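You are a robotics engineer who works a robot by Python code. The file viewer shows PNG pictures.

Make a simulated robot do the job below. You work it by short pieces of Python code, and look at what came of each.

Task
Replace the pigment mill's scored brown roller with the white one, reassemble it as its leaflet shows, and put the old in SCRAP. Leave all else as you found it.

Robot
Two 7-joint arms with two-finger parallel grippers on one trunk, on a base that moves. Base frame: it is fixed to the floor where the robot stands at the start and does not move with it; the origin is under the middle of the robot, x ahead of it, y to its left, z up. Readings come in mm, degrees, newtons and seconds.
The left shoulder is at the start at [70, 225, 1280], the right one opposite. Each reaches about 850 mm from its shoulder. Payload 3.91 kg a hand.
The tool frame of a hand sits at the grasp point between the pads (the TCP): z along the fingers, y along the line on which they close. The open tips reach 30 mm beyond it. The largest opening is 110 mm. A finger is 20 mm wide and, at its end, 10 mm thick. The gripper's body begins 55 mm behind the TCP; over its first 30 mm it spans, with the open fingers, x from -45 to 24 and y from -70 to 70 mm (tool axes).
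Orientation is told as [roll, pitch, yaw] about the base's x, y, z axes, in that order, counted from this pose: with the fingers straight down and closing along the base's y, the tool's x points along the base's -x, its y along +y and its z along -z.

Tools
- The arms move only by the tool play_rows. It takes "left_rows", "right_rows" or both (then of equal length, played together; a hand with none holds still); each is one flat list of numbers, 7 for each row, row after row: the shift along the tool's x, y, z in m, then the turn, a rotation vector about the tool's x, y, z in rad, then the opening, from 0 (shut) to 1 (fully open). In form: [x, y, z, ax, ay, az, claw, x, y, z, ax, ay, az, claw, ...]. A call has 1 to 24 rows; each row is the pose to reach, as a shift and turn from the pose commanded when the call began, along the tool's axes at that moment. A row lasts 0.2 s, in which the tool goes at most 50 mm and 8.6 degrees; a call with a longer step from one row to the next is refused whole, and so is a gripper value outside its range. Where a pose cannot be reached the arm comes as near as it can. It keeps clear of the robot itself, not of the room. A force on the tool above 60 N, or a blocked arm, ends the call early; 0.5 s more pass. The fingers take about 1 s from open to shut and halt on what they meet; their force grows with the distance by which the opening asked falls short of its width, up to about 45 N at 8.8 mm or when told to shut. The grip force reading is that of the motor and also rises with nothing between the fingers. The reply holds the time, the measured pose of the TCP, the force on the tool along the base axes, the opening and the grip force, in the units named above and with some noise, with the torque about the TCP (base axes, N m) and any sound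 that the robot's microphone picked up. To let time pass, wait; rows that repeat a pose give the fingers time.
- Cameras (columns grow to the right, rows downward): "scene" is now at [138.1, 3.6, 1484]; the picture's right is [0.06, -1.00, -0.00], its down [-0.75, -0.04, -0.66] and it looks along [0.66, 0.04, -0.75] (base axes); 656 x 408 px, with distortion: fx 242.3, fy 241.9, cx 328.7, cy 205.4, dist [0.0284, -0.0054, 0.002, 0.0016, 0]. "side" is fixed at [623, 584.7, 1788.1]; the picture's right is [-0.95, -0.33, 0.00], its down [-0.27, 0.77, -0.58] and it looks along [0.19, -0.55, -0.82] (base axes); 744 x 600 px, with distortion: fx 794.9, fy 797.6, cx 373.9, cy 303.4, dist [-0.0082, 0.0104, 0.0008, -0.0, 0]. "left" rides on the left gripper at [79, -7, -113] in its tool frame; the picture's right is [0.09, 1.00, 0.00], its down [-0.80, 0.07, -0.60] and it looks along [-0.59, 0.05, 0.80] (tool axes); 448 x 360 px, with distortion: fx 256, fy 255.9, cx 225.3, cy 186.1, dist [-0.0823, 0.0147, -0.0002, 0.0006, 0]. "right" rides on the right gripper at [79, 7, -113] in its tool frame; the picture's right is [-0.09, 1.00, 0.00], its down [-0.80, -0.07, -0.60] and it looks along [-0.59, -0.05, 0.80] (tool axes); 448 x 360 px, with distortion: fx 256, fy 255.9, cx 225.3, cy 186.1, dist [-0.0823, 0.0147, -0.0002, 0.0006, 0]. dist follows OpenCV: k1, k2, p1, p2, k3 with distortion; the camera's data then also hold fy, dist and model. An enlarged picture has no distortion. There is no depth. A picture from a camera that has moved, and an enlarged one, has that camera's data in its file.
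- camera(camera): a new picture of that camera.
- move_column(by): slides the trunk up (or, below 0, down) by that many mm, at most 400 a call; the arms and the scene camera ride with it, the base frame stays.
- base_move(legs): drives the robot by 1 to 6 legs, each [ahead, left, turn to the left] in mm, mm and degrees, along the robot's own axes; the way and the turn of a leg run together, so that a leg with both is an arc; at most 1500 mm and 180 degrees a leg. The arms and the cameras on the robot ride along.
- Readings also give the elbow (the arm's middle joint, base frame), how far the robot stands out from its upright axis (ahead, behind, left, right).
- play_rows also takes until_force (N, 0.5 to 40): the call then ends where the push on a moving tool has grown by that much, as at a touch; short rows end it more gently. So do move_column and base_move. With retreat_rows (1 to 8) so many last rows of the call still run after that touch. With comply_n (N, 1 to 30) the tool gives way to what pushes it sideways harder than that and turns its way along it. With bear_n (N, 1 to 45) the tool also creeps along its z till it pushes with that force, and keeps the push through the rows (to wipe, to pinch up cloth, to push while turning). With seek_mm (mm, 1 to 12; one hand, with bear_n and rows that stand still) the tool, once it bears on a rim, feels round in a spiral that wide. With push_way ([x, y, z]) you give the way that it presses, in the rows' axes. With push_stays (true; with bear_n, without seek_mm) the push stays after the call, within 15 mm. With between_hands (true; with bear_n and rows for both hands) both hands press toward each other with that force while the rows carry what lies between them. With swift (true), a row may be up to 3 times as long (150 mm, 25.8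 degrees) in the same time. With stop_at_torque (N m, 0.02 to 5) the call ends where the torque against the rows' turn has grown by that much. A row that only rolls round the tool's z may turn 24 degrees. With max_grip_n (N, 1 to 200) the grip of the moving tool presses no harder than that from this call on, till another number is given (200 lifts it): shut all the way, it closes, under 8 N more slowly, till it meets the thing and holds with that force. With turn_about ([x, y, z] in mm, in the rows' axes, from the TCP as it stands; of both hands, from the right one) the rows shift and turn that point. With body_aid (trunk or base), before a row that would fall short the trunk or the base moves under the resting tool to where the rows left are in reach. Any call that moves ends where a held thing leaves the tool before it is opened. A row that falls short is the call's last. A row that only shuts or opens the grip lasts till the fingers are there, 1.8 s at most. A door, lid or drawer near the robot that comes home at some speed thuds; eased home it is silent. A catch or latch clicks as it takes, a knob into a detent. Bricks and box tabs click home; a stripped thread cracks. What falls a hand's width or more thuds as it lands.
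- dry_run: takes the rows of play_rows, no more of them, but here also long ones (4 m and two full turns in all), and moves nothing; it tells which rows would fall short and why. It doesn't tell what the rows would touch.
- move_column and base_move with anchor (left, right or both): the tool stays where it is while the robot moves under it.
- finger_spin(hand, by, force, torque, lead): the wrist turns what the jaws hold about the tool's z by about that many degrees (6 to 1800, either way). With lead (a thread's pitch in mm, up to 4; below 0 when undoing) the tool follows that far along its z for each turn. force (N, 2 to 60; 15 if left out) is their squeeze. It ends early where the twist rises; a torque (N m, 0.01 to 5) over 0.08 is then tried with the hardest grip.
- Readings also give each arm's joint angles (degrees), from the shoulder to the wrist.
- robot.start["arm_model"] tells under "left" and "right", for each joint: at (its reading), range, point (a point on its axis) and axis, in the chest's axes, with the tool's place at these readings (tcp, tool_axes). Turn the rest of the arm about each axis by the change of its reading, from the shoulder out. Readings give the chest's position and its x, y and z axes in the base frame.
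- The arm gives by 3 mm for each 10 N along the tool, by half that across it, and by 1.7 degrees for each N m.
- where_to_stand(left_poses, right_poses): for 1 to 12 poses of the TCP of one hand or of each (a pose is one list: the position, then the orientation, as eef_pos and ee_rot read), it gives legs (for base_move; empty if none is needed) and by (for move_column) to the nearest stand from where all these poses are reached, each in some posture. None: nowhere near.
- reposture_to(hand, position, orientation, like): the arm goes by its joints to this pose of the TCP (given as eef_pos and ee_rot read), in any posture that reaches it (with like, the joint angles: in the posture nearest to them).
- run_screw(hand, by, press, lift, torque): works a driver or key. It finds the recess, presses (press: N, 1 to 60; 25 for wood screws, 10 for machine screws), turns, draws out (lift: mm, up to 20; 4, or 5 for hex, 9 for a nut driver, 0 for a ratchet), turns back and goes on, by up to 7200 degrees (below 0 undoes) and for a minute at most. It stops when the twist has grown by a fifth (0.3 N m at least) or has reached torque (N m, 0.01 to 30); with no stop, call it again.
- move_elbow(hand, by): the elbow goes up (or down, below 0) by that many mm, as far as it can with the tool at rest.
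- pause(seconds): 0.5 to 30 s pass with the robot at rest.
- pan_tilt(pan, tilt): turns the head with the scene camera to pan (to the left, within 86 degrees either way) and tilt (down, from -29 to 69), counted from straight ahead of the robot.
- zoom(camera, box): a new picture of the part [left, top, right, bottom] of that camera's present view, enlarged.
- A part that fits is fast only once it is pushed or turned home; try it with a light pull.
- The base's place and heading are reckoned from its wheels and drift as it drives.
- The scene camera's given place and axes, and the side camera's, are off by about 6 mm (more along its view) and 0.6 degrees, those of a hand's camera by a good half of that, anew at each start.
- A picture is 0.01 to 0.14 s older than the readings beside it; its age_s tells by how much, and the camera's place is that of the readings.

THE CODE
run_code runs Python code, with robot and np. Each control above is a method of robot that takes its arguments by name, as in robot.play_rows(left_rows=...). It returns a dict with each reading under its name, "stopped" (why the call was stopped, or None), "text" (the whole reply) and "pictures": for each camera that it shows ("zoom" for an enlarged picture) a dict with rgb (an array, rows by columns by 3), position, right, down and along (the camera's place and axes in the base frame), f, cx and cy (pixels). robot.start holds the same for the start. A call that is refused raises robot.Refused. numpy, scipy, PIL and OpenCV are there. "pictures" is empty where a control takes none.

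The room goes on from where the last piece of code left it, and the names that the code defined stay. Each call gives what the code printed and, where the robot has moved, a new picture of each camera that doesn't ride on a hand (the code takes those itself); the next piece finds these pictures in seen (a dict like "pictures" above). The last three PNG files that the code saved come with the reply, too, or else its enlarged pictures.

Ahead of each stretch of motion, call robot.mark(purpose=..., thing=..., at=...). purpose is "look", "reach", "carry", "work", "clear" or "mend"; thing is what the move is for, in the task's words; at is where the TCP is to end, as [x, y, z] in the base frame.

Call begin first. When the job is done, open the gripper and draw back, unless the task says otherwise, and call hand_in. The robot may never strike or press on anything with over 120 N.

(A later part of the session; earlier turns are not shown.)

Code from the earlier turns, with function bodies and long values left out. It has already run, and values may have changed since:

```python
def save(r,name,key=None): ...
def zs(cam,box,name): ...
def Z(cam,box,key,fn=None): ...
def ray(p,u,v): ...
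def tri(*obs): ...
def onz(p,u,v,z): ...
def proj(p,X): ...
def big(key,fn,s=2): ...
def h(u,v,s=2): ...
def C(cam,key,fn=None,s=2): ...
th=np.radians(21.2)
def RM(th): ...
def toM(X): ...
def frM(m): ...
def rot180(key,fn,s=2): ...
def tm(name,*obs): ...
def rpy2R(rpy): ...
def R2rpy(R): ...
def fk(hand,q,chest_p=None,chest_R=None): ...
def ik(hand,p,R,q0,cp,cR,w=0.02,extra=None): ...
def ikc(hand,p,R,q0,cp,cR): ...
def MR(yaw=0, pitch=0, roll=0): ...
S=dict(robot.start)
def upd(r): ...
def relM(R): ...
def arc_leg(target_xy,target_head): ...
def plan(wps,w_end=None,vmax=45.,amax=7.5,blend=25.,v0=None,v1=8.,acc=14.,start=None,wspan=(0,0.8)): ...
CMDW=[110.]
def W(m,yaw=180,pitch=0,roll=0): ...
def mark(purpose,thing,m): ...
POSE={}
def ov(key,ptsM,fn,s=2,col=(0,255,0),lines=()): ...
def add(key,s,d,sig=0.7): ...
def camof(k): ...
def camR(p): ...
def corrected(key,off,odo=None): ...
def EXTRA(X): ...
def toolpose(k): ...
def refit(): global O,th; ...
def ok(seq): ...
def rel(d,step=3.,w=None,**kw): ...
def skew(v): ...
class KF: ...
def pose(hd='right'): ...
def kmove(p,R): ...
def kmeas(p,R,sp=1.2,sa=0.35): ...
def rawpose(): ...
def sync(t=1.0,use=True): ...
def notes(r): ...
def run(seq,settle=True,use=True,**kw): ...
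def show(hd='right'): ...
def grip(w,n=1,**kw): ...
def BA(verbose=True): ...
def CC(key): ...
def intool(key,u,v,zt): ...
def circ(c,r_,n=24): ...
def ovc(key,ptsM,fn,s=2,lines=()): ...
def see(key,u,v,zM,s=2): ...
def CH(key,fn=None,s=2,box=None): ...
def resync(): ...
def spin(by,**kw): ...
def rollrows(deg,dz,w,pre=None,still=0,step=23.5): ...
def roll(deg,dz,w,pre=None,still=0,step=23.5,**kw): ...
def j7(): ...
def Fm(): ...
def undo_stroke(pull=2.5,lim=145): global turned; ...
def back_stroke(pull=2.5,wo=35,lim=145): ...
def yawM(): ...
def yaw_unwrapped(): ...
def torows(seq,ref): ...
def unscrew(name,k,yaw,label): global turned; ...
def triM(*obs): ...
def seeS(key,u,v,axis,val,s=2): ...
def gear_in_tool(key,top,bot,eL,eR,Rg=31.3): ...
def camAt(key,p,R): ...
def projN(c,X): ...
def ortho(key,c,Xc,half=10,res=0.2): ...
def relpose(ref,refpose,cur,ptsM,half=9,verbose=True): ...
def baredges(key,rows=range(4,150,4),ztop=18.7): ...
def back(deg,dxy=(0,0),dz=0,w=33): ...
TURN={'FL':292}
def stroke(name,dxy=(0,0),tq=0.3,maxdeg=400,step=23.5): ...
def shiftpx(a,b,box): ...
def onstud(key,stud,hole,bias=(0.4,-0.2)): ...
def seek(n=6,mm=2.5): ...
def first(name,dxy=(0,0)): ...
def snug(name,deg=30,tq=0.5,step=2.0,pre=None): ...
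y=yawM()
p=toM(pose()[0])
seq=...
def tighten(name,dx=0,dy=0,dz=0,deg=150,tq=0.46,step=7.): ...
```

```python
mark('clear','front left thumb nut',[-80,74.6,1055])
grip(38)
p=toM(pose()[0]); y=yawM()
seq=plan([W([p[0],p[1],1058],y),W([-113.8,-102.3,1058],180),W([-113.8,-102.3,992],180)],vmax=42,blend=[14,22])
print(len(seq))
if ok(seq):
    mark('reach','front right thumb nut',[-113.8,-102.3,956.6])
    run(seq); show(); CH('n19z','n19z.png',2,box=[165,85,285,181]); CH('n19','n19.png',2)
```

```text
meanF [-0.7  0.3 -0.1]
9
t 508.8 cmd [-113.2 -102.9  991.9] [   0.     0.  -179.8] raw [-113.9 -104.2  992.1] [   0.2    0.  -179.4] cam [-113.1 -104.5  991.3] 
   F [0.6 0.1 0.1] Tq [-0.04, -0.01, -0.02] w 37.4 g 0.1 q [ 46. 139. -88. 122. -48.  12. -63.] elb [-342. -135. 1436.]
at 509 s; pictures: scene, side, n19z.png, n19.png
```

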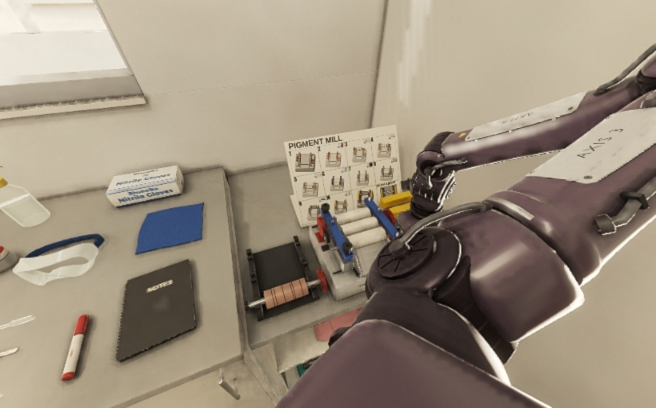

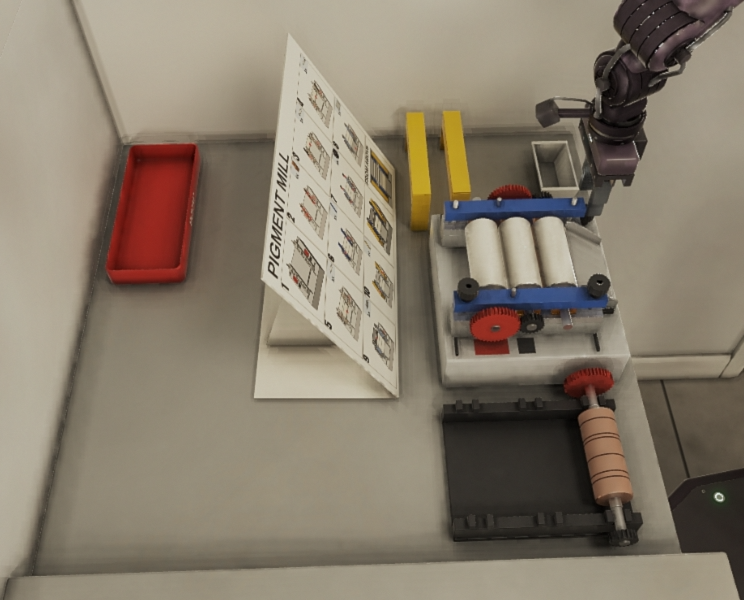

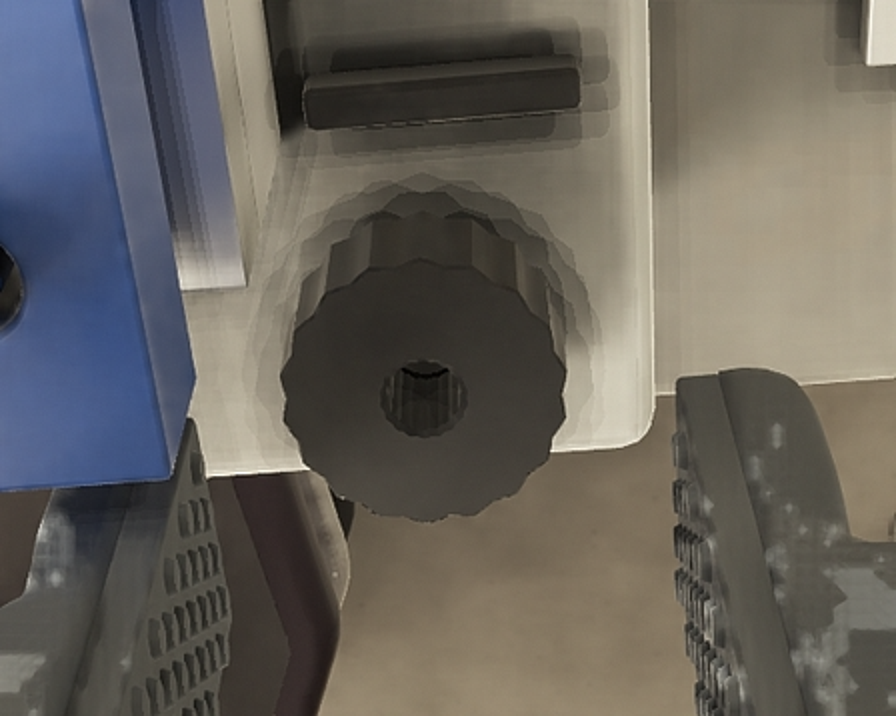

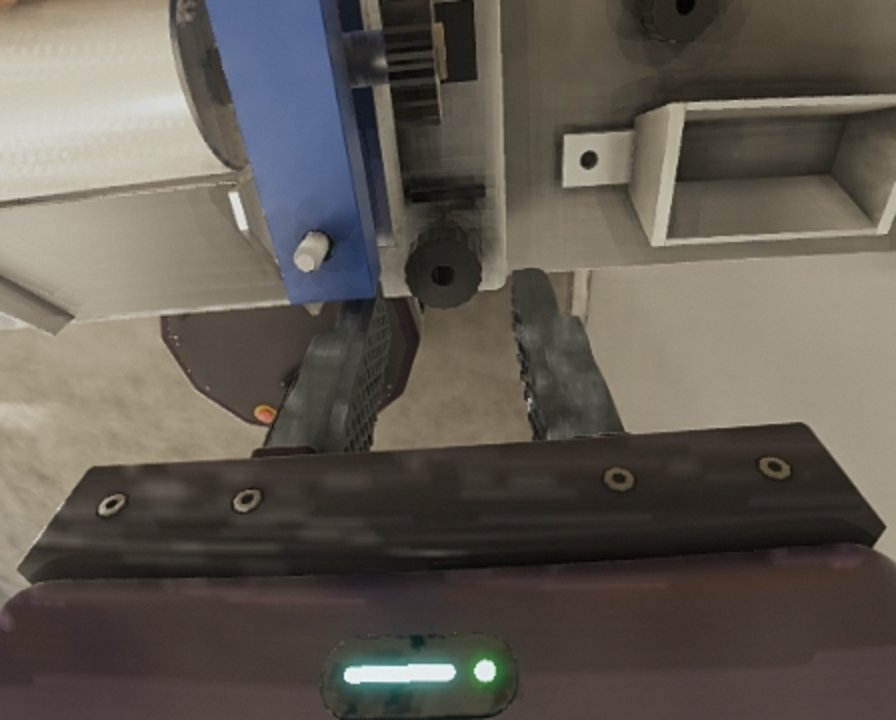

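```python
n=see('n19z',424,398,937.5); s_=see('n19',307,257,994.5); print(n,s_)
seq=plan([W([n[0]+0.3,n[1],975],180),W([n[0]+0.3,n[1],956.6],180)],vmax=14,v1=5,blend=5)
r=run(seq,until_force=6); print(r['stopped'])
if not r['stopped']:
    grip(0); show(); CH('n20z','n20z.png',2,box=[165,85,285,181])
    p=toM(pose()[0])
    seq=plan([W([p[0],p[1],1025]),W([-100,-91,1066],205),W([s_[0],s_[1],1072],258)],vmax=40,amax=8.2,blend=[15,10])
    if 20<S['right_width']<26 and ok(seq):
        mark('carry','front right thumb nut',[s_[0],s_[1],1031])
        run(seq); show(); CH('n21z','n21z.png',2,box=[165,85,285,181])
```

```text
[-113.8 -100.6  937.5] [-79.3 -74.4 994.5]
None
meanF [-0.4 -0.1  0.1]
t 511.4 cmd [-113.5 -100.6  956.2] [   0.    -0.  -179.9] raw [-113.7 -101.   956.3] [   0.1   -0.3 -179.8] cam [-113.4 -100.4  955.3] 
   F [ 0.3 -0.4  0.2] Tq [0.02, -0.02, 0.0] w 24.3 g 45.0 q [ 48. 133. -94. 120. -45.   8. -62.] elb [-321. -145. 1418.]
t 514.6 cmd [ -79.4  -74.5 1071.8] [  -0.    0. -102.] raw [ -81.  -74. 1071.] [  -0.3    0.1 -101.9] cam [ -79.6  -75.  1071.2] 
   F [-0.3 -0.8 -0.5] Tq [0.02, 0.02, 0.0] w 24.3 g 45.1 q [  44.  141.  -70.  122.  -60.   22. -136.] elb [-346. -125. 1456.]
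at 515 s; pictures: scene, side, n20z.png, n21z.png
```

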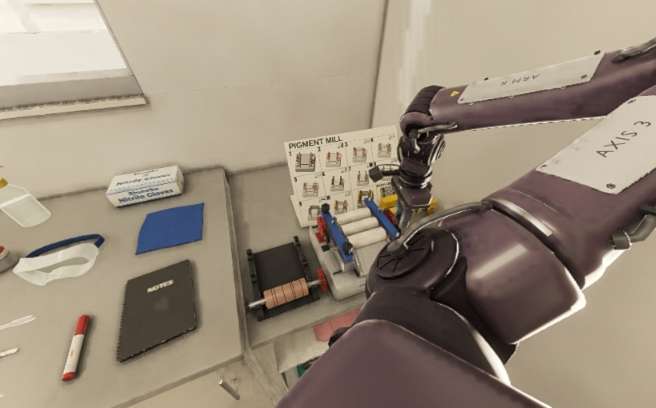

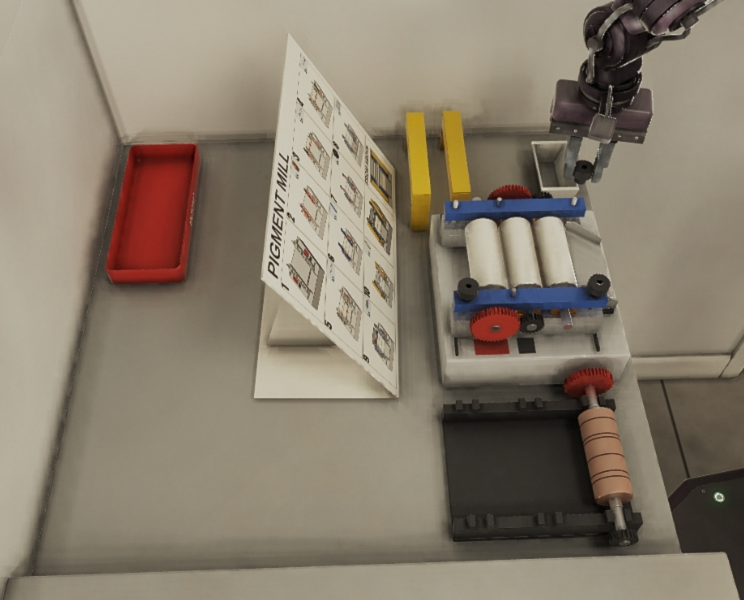

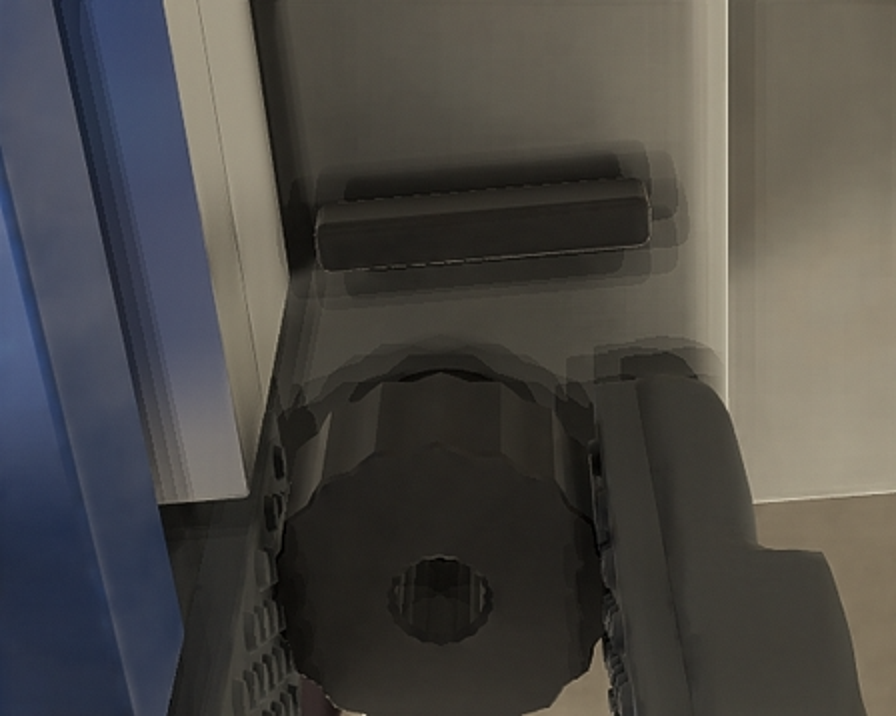

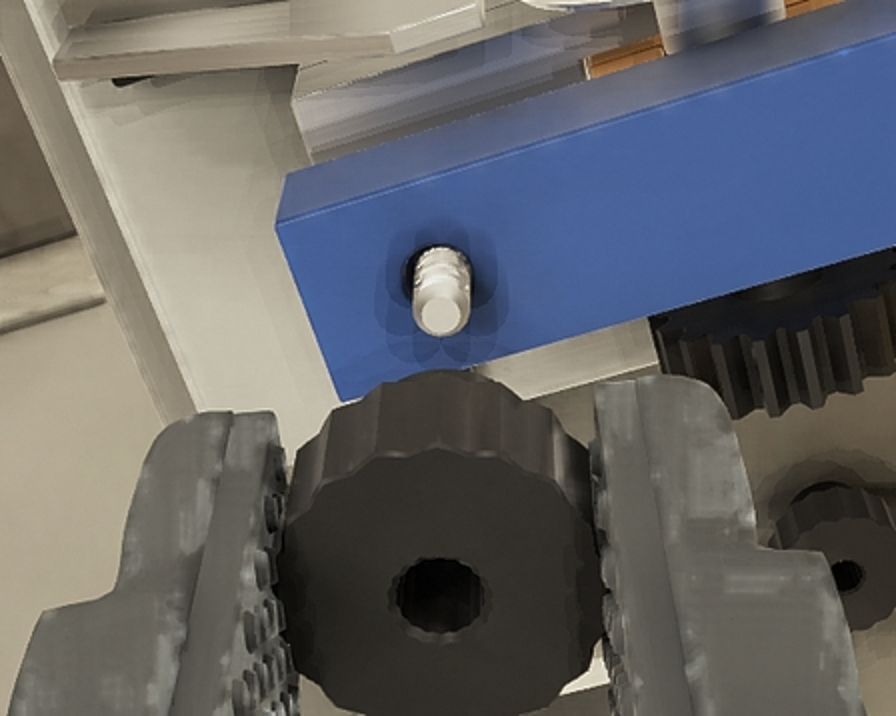

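```python
def onstud(key,stud,hole,bias=(0.4,-0.2),uf=5):
    p=toM(pose()[0]); y=yawM()
    st=see(key,*stud,994.5); nh=see(key,*hole,p[2]-19); d=(st-nh)[:2]+np.array(bias)
    print('stud',st,'hole',nh,'move',d)
    seq=plan([W([p[0]+d[0],p[1]+d[1],1040],y)],vmax=16,v1=5); run(seq,settle=False)
    r=rel([0,0,-13],step=1.5,until_force=uf,use=False); show(); return r
r=onstud('n21z',(440,315),(440,599),bias=(0.4,-0.4))
CH('n22z','n22z.png',2,box=[165,85,285,181]); Z('side',[430,150,610,250],'sn13'); big('sn13','sn13.png',1)
```

```text
stud [-81.  -76.5 994.5] hole [ -80.1  -75.4 1052.8] move [-0.5 -1.5]
t 517.9 cmd [ -79.9  -76.  1027. ] [   0.    0. -102.] raw [ -79.6  -76.7 1028.5] [  -0.4    0.  -102. ] cam [ -79.9  -77.  1027.6] 
   F [-2.5 -1.9  2.7] Tq [-0.01, 0.16, 0.03] w 24.2 g 45.0 q [  44.  137.  -76.  121.  -55.   17. -135.] elb [-326. -130. 1439.]
at 518 s; pictures: scene, side, n22z.png, sn13.png
```

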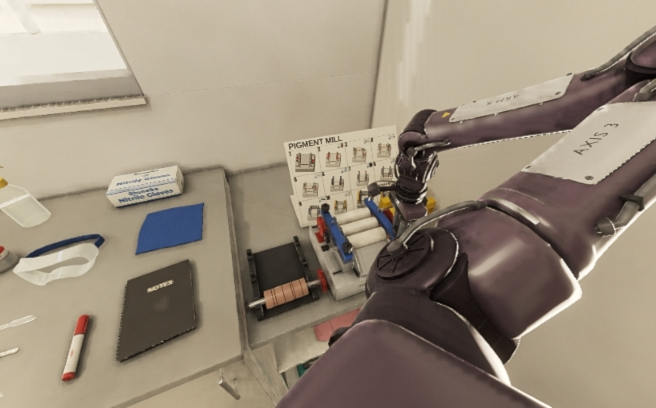

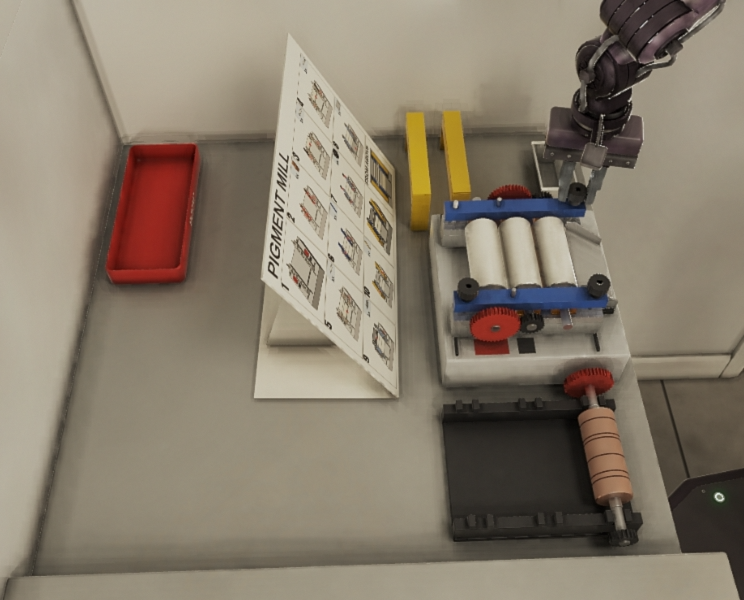

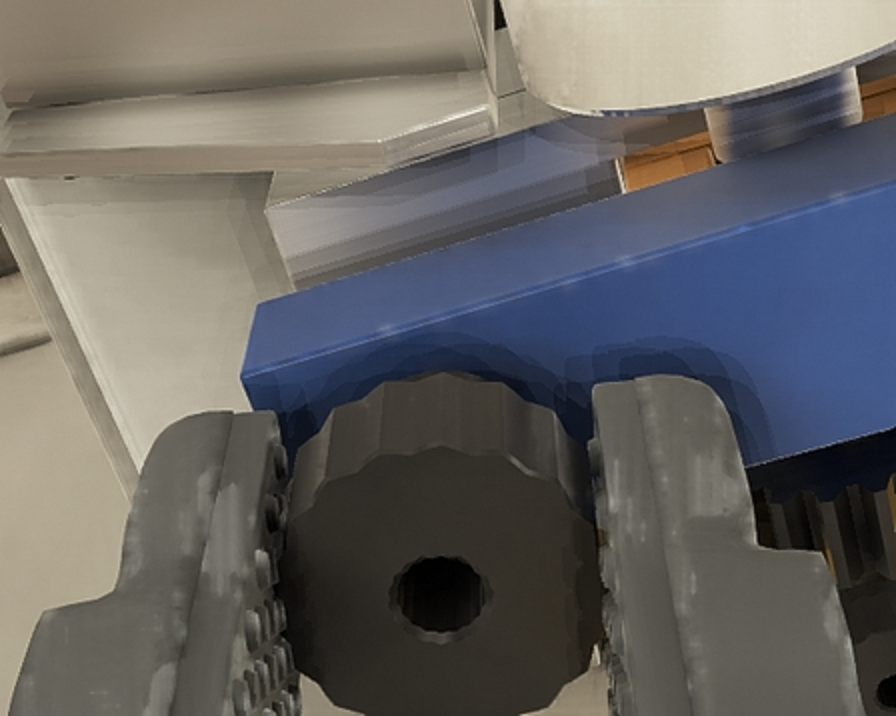

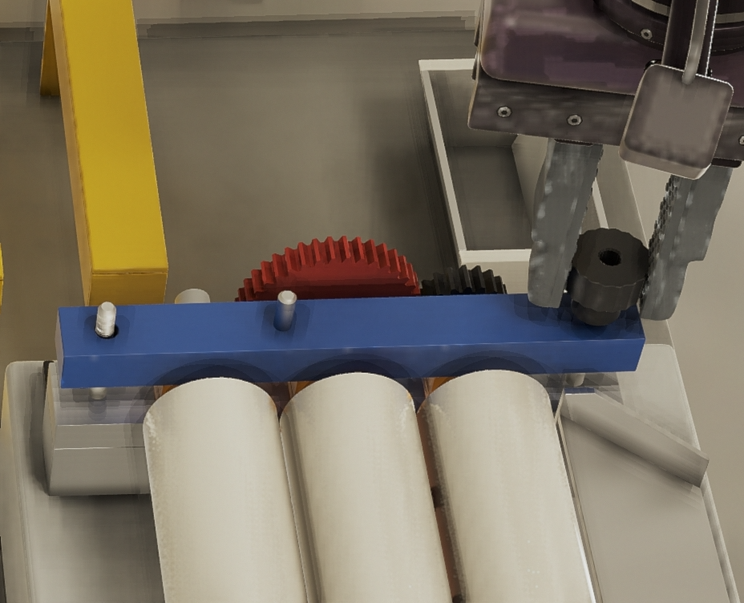

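```python
def first(name,dxy=(0,0),pre=0.8):
    p,R=pose(); d=R.T@(RM(th)@np.array([dxy[0],dxy[1],0.])); deg=152-j7()
    rows=[d[0]/1000,d[1]/1000,pre/1000,0,0,0,0]; n=int(np.ceil(deg/23.5))
    for i in range(1,n+1): rows+=[d[0]/1000,d[1]/1000,(pre+deg/360*i/n)/1000,0,0,np.radians(deg*i/n),0]
    rows+=rows[-7:]*2
    r=upd(robot.play_rows(right_rows=[float(x) for x in rows],stop_at_torque=0.3)); notes(r); CMDW[0]=0
    if r['stopped']: resync()
    else: kmove(p+R@np.array([d[0],d[1],pre+deg/360]),R@RM(np.radians(deg)))
    TURN[name]=deg
    print(name,deg,r['stopped'],'F',Fm(),'Tz',r['right_torque'][2],'j7',j7()); return r
def stroke(name,dxy=(0,0),tq=0.3,maxdeg=400,step=23.5,dz=0):
    d=min(j7()+148,maxdeg+ max(0,j7()-150))
    r=back(d,dxy,dz)
    if r['stopped']: return r
    y0=yawM(); q0=j7(); d=min(152-q0,maxdeg,22*step)
    r=roll(-d,-d/360,0,pre=0,still=1,step=step,stop_at_torque=tq)
    turned=d if not r['stopped'] else (y0-yawM())%360
    TURN[name]+=turned
    print(name,'turned',round(turned),'tot',round(TURN[name]/360,2),'stop',r['stopped'],'F',Fm() if 'right_mean force' in r else RM(th).T@np.array(r['right_force']),'Tz',r['right_torque'][2],'w',r['right_width'],'z',r['right_eef_pos'][2],'j7',j7())
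    return r
mark('work','front right thumb nut',[-80.2,-76.2,1024])
r=first('FR',(-0.3,-0.25),pre=0.2)
for i in range(3):
    if r['stopped']: break
    r=stroke('FR',dz=0.8 if i==0 else 0)
show(); Z('side',[430,150,610,250],'sn14'); big('sn14','sn14.png',1); print(shiftpx('sn13','sn14',(50,300,90,392)))
```

```text
FR 287.0 None F [-1.8  1.4  2.5] Tz 0.01 j7 147.2
FR turned 288 tot 1.6 stop None F [-1.5  1.6  0.9] Tz 0.03 w 24.5 z 1025.6 j7 140.1
FR turned 288 tot 2.4 stop None F [1.6 1.2 0.1] Tz 0.04 w 24.3 z 1025.0 j7 139.8
FR turned 288 tot 3.2 stop None F [-1.8  1.7  1.3] Tz 0.03 w 23.0 z 1024.7 j7 139.8
t 543.4 cmd [ -80.2  -76.2 1024.4] [  0.    0.  -21.6] raw [ -80.8  -76.  1024.7] [ -0.1  -0.4 -21.4] cam [ -79.9  -77.  1027.6] 
   F [-1.8  1.7  1.3] Tq [-0.0, -0.03, 0.03] w 23.0 g 45.1 q [ 63. 133. -82. 119. -70.  10. 140.] elb [-342. -160. 1380.]
(0.0, 0.0, 1.0)
at 543 s; pictures: scene, side, sn14.png
```

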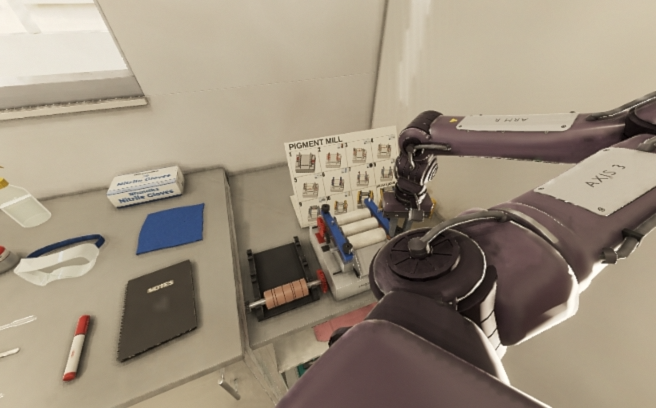

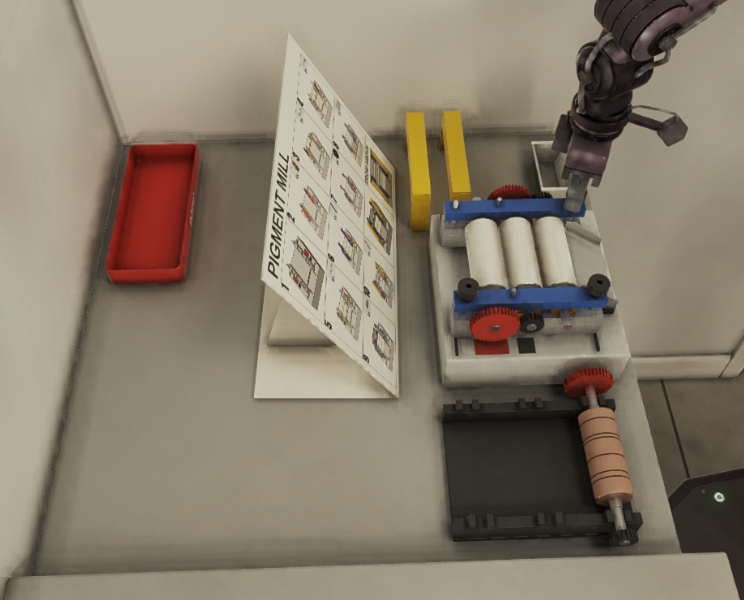

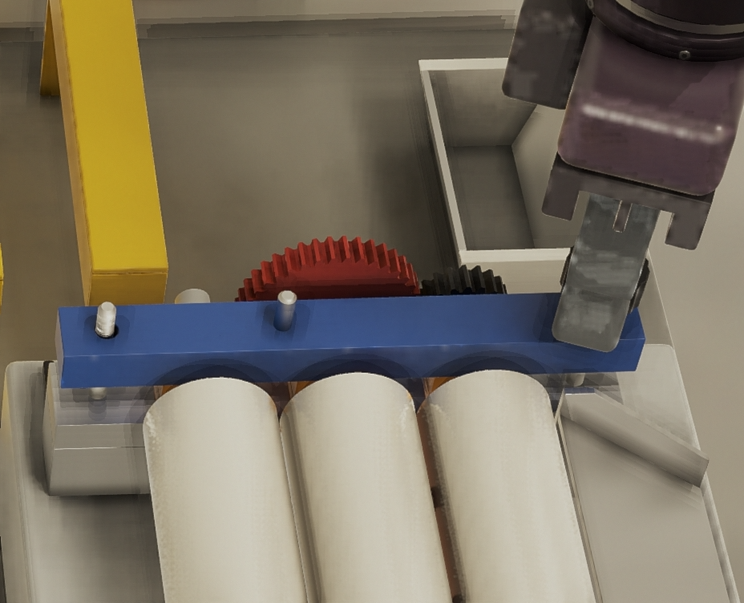

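```python
r=stroke('FR')
show(); Z('side',[430,150,610,250],'sn15'); big('sn15','sn15.png',1); print(shiftpx('sn13','sn15',(50,300,90,392)))
```

```text
FR turned 288 tot 4.0 stop None F [ 1.3  2.1 -0.2] Tz 0.04 w 24.9 z 1022.6 j7 140.0
t 550.5 cmd [ -80.2  -76.2 1023.6] [  0.    0.  -21.7] raw [ -79.1  -76.  1022.6] [ -0.1   0.  -21.5] cam [ -79.9  -77.  1027.6] 
   F [ 1.3  2.1 -0.2] Tq [0.06, -0.0, 0.04] w 24.9 g 45.2 q [ 62. 134. -81. 120. -70.  10. 140.] elb [-341. -162. 1380.]
(0.0, 0.0, 1.0)
at 551 s; pictures: scene, side, sn15.png
```

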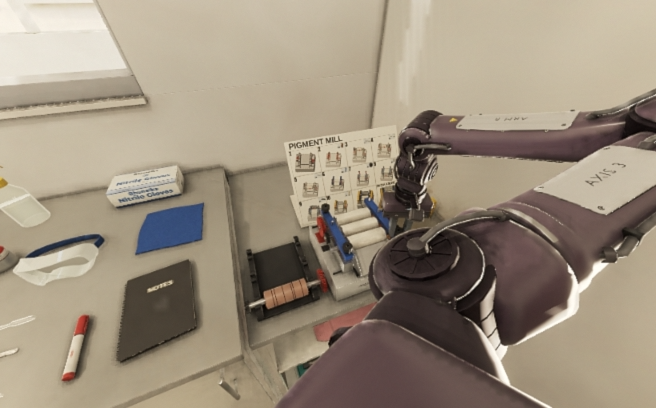

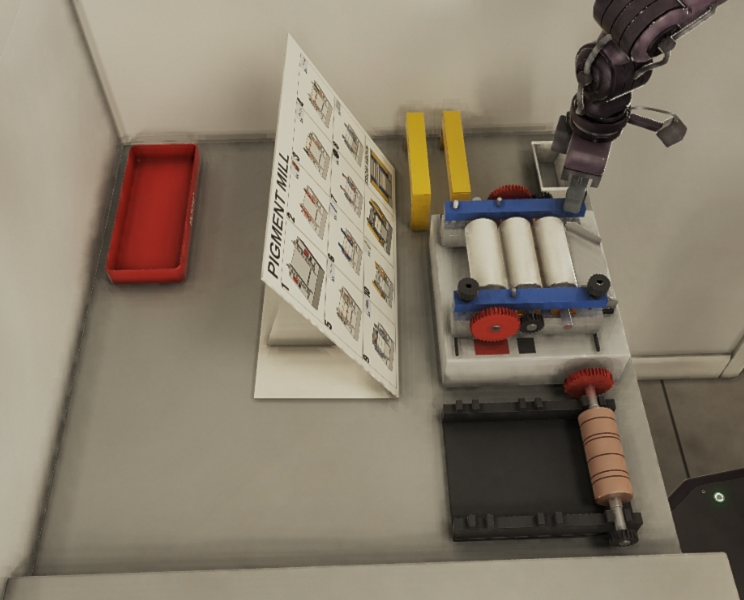

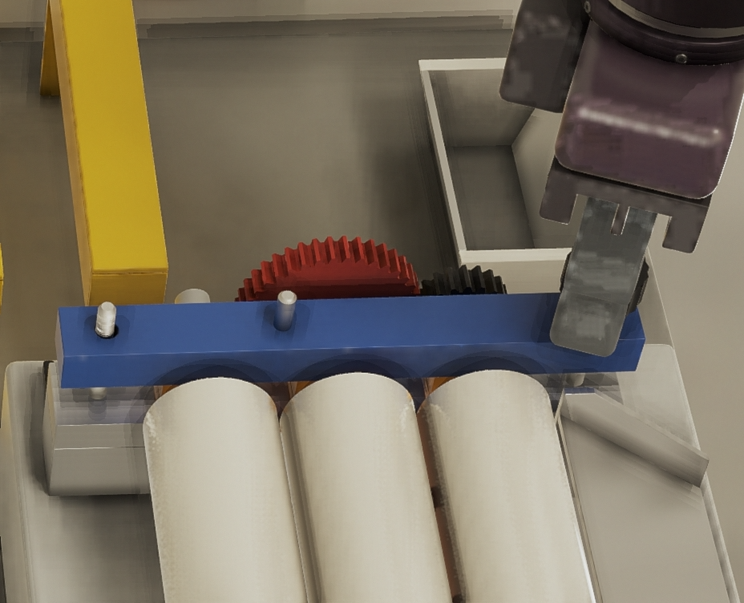

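```python
mark('clear','front right thumb nut',[-80.2,-76.2,1058])
try:
    r=back(125,dz=32,w=38)
except robot.Refused as e:
    print('ref',e); grip(38)
p=toM(pose()[0]); y=yawM(); print(p,y)
wps=[W([-60,-150,1062],150),W([-39.6,-198,1035],180),W([-39.6,-198,923],180)]
if p[2]<1040: wps=[W([p[0],p[1],1058],y+20),W([-75,-100,1062],y+95)]+wps
seq=plan(wps,vmax=42,amax=8.2,blend=20)
print(len(seq))
if ok(seq):
    mark('reach','back right thumb nut',[-39.6,-198,887.6])
    run(seq); show(); CH('n23z','n23z.png',2,box=[165,85,285,181]); CH('n23','n23.png',2)
```

```text
ref row 2 steps farther than a row can; nothing moved
meanF [1.  0.7 0.2]
[ -80.1  -76.3 1023.7] 338.3826755662406
30
t 558.4 cmd [ -39.6 -197.9  923.2] [  -0.    0. -180.] raw [ -39.8 -196.8  924.6] [  -0.1    0.1 -179.9] cam [ -39.8 -197.9  923.3] 
   F [-0.6  0.   0.5] Tq [0.02, -0.02, -0.01] w 37.8 g 0.1 q [ 28. 119. -92.  92. -29.  24. -64.] elb [-236. -120. 1403.]
at 558 s; pictures: scene, side, n23z.png, n23.png
```

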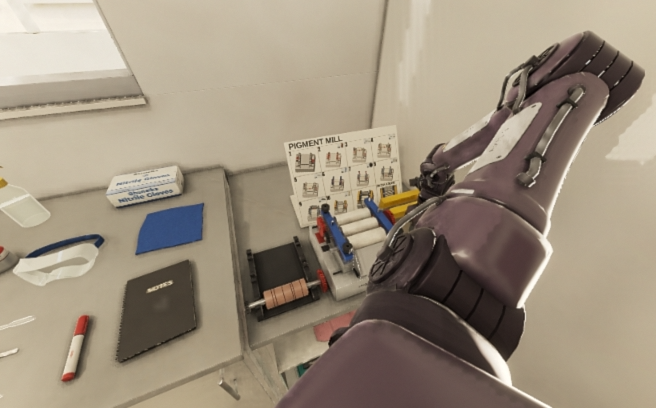

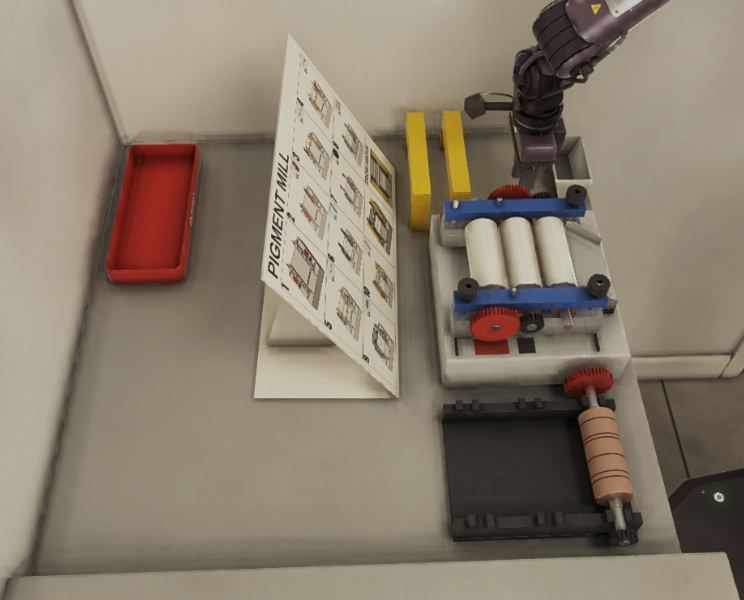

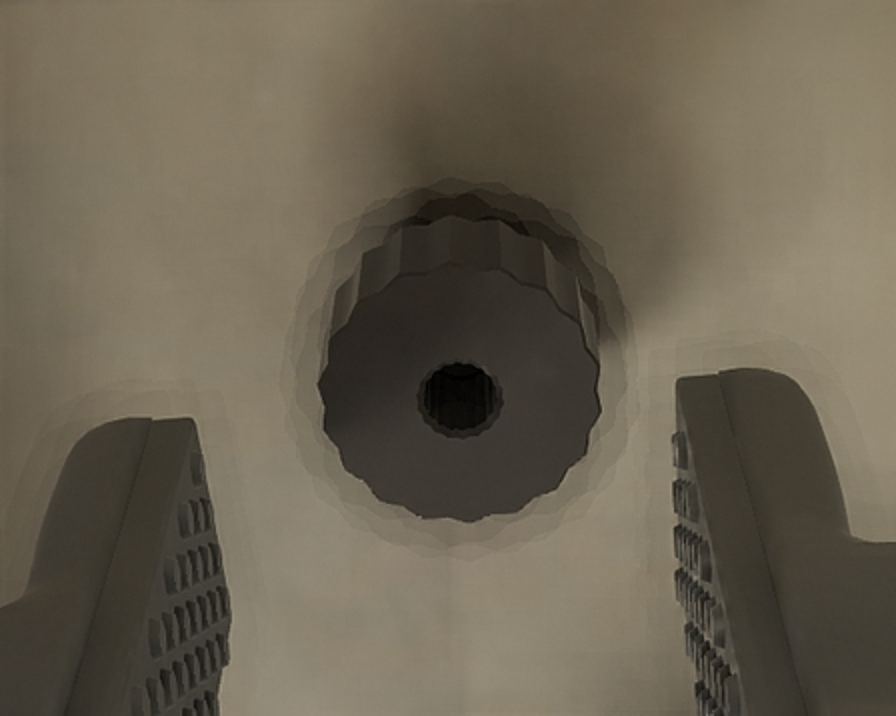

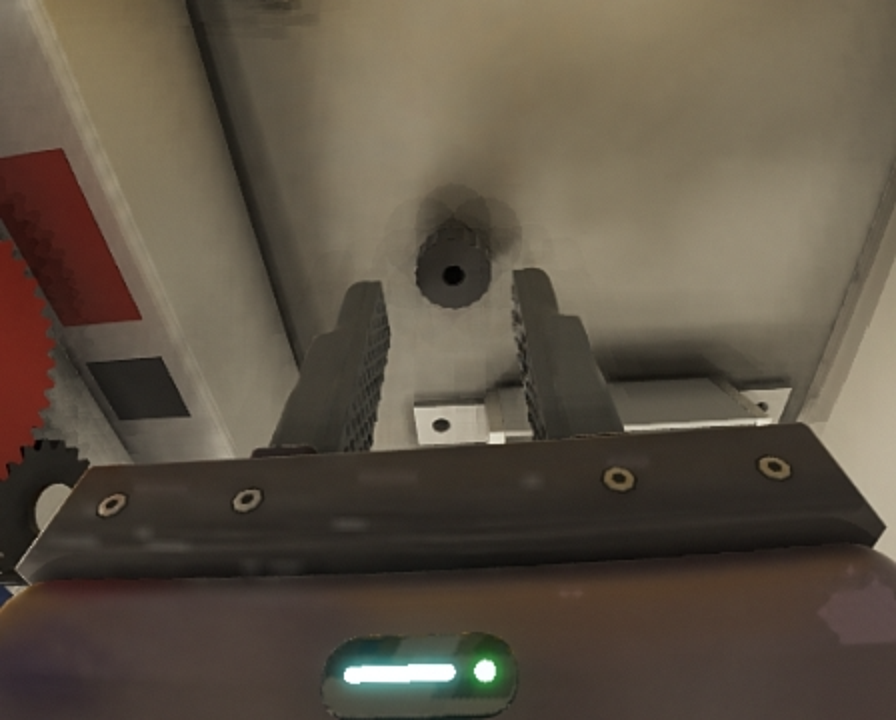

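```python
n=see('n23z',460,399,868.8); print(n)
seq=plan([W([n[0]+0.4,n[1],906],180),W([n[0]+0.4,n[1],887.9],180)],vmax=14,v1=5,blend=5)
r=run(seq,until_force=6); print(r['stopped'])
if not r['stopped']:
    grip(0); show(); CH('n24z','n24z.png',2,box=[165,85,285,181])
    p=toM(pose()[0])
    seq=plan([W([p[0],p[1],1000],180),W([-10,-168,1072],208),W([79.3,-75.6,1072],264)],vmax=45,amax=8.2,blend=[25,30])
    if 20<S['right_width']<26 and ok(seq):
        mark('carry','back right thumb nut',[79.3,-75.6,1030])
        run(seq); show(); CH('n25z','n25z.png',2,box=[165,85,285,181])
```

```text
[ -40.6 -199.   868.8]
None
meanF [ 0.1 -0.  -0.1]
t 561.3 cmd [ -39.9 -198.7  888.2] [  -0.     0.1 -180. ] raw [ -40.  -197.9  889.2] [  -0.1    0.  -179.9] cam [ -39.9 -198.6  888.2] 
   F [ 0.8 -0.9 -0.1] Tq [-0.01, -0.01, 0.0] w 24.2 g 45.2 q [ 28. 114. -95.  88. -25.  22. -63.] elb [-216. -125. 1378.]
t 565.1 cmd [  79.5  -75.8 1071.5] [ -0.1   0.  -96. ] raw [  79.   -75.9 1069.9] [ -0.2   0.1 -95.9] cam [  80.1  -77.4 1069.4] 
   F [ 0.2  1.  -0.1] Tq [0.01, 0.03, 0.0] w 24.2 g 45.2 q [  -7.  136.  -50.   93.  -28.   43. -126.] elb [-190.  -24. 1488.]
at 565 s; pictures: scene, side, n24z.png, n25z.png
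```

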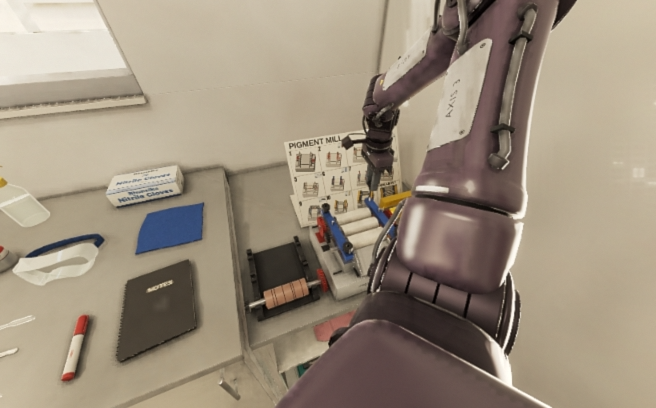

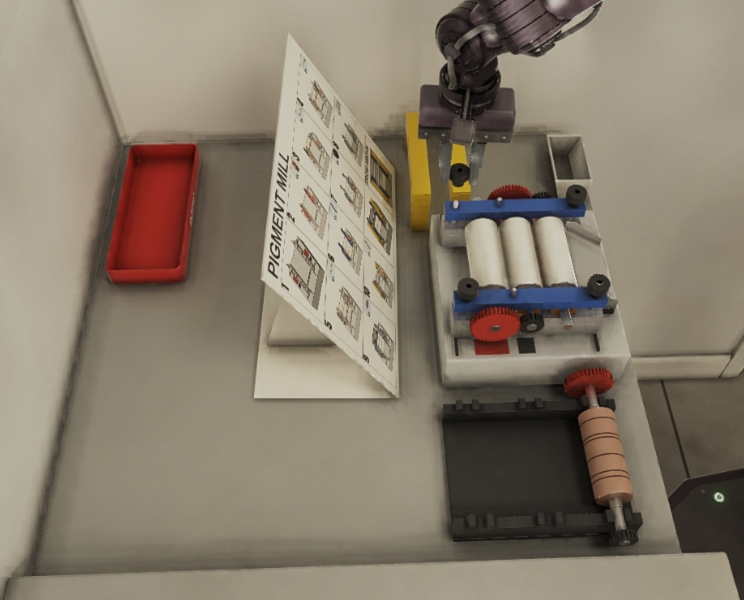

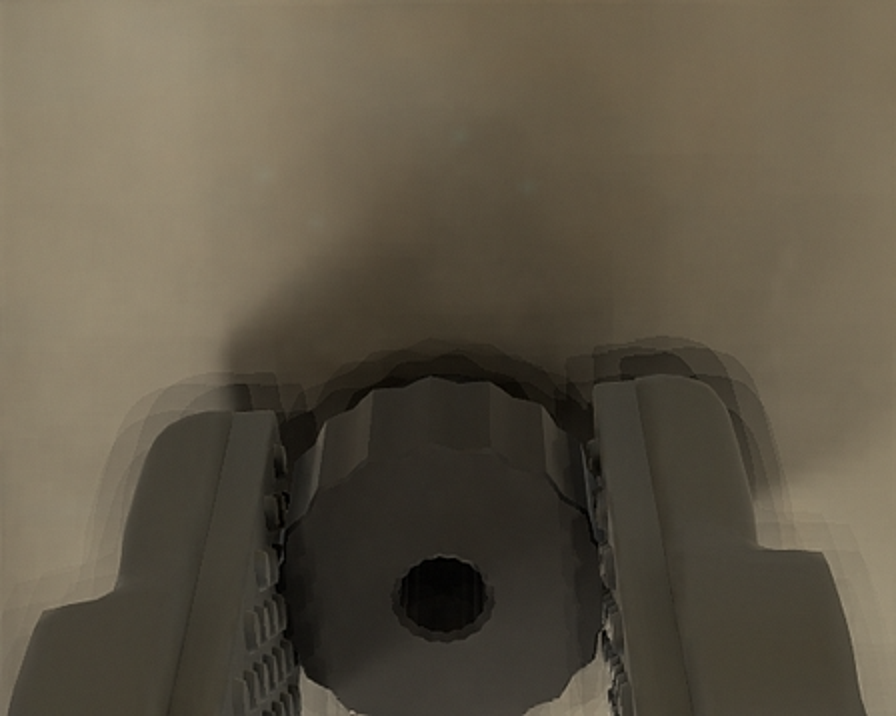

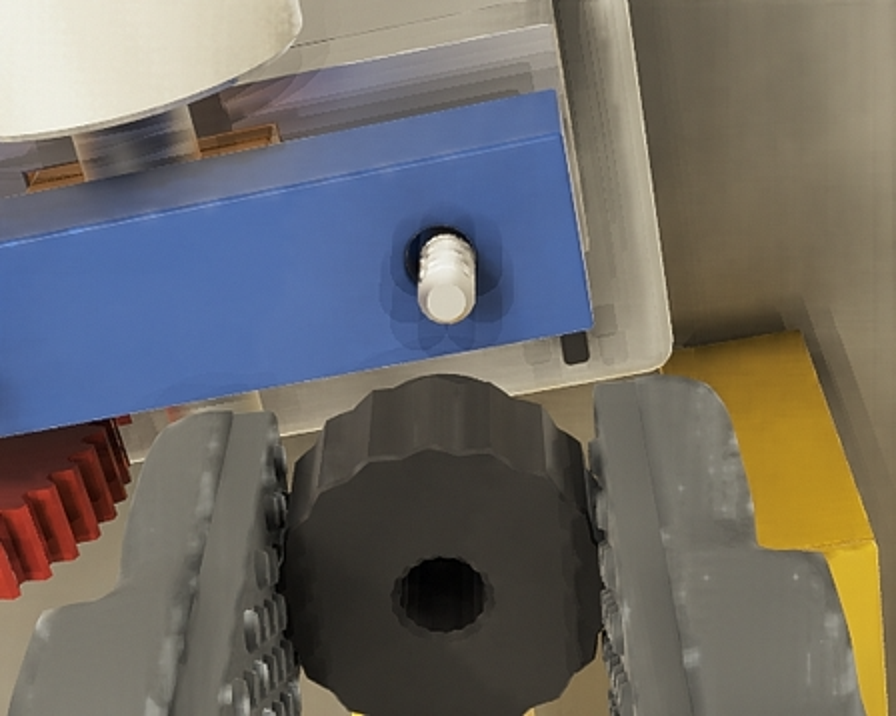

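```python
print('n19',see('n19',589,159,850)); print('n23',see('n23',440,425,850),see('n23',763,407,850))
Z('side',[490,110,630,230],'sn16'); big('sn16','sn16.png',2)
big('sd20','a.png',1)
print([ (round(toM(s[0])[0]),round(toM(s[0])[1]),round(s[0][2])) for s in seq])
```

```text
n19 [-101.2 -169.   850. ]
n23 [-126.2 -185.   850. ] [-129.  -338.9  850. ]
[(-40, -199, 907), (-40, -199, 938), (-40, -199, 981), (-34, -193, 1012), (-26, -185, 1033), (-18, -176, 1053), (-7, -164, 1066), (4, -153, 1071), (17, -140, 1072), (29, -127, 1072), (42, -114, 1072), (54, -102, 1072), (64, -91, 1072), (71, -84, 1072), (77, -78, 1072), (79, -76, 1072)]
at 565 s; pictures: sn16.png, a.png
```

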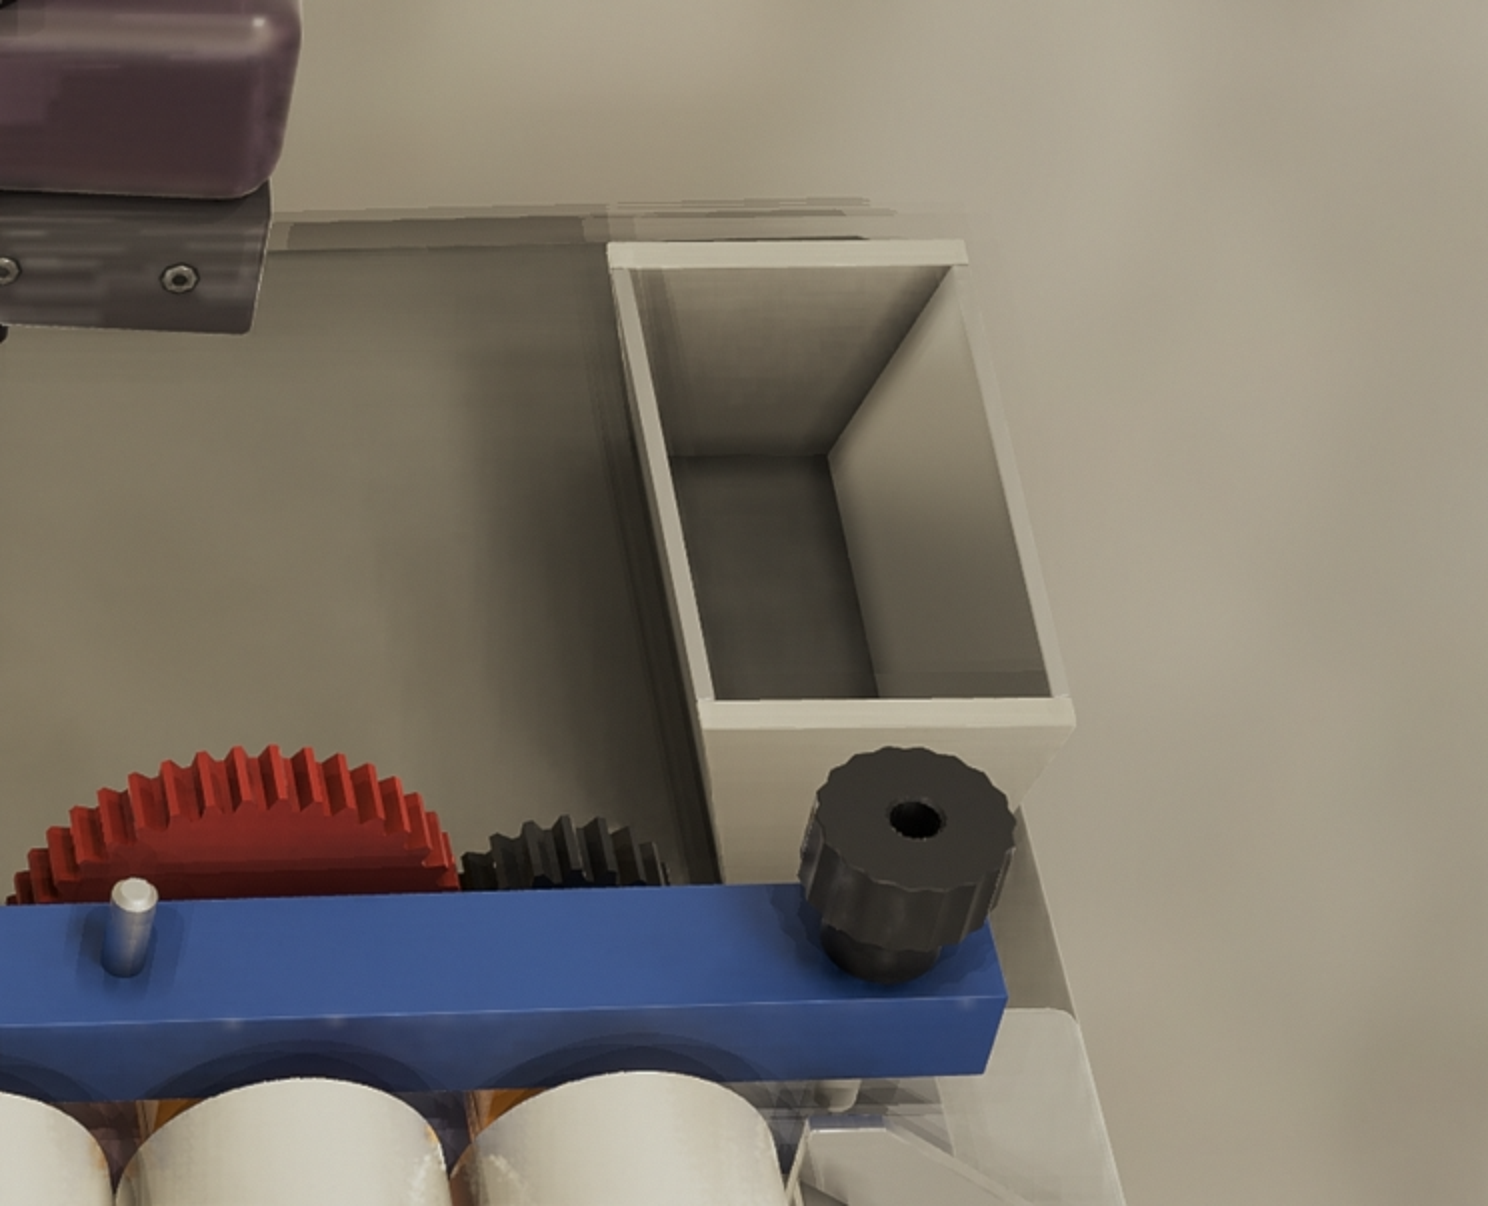

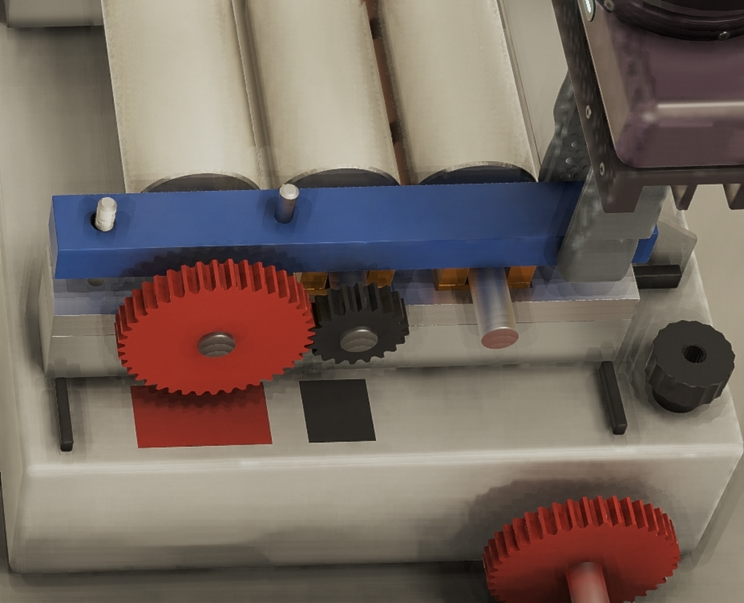

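```python
st_=W([-80.1,-76.3,1023.7],338.38); p=toM(st_[0]); y=338.38
wps=[W([p[0],p[1],1058],y+20),W([-75,-100,1062],y+95),W([-60,-150,1062],150),W([-39.6,-198,1035],180),W([-39.6,-198,923],180)]
sq=plan(wps,vmax=42,amax=8.2,blend=20,start=st_)
print([ tuple(np.r_[toM(s[0]),relM(s[1])[2]].round().astype(int).tolist()) for s in sq])
for k,pts_ in (('sn15',[(419,60),(459,262)]),):
    for q in pts_: print(k,seeS(k,*q,2,895,1))
for q in [(607,243),(965,240),(700,727),(1075,725)]: print(seeS('sn16',*q,2,895,2))
big('r14','a.png',2); big('r16','b.png',2); print(toM(POSE['r16'][0]),toM(POSE['r15'][0]))
```

```text
[(-80, -76, 1030, -18), (-80, -76, 1041, -12), (-80, -78, 1052, -3), (-79, -80, 1056, 5), (-79, -82, 1057, 13), (-78, -84, 1059, 21), (-78, -86, 1060, 29), (-77, -89, 1060, 37), (-77, -91, 1060, 46), (-76, -94, 1061, 54), (-75, -97, 1061, 62), (-75, -100, 1061, 70), (-73, -104, 1062, 78), (-72, -109, 1062, 86), (-71, -114, 1062, 94), (-69, -119, 1062, 103), (-68, -124, 1062, 111), (-66, -130, 1062, 119), (-64, -135, 1062, 127), (-63, -140, 1061, 135), (-61, -145, 1061, 143), (-59, -152, 1059, 152), (-53, -166, 1053, 160), (-48, -179, 1046, 168), (-43, -190, 1038, 176), (-40, -198, 1012, 180), (-40, -198, 977, 180), (-40, -198, 951, 180), (-40, -198, 933, 180), (-40, -198, 923, 180)]
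sn15 [ -68.2 -291.7  895. ]
sn15 [ -67.4 -184.5  895. ]
[ -94.8 -307.6  895. ]
[-152.2 -306.1  895. ]
[ -92.3 -200.7  895. ]
[-149.5 -199.   895. ]
[ -99.8 -245.2  900.5] [-100.8 -244.7  911.2]
at 565 s; pictures: a.png, b.png
```

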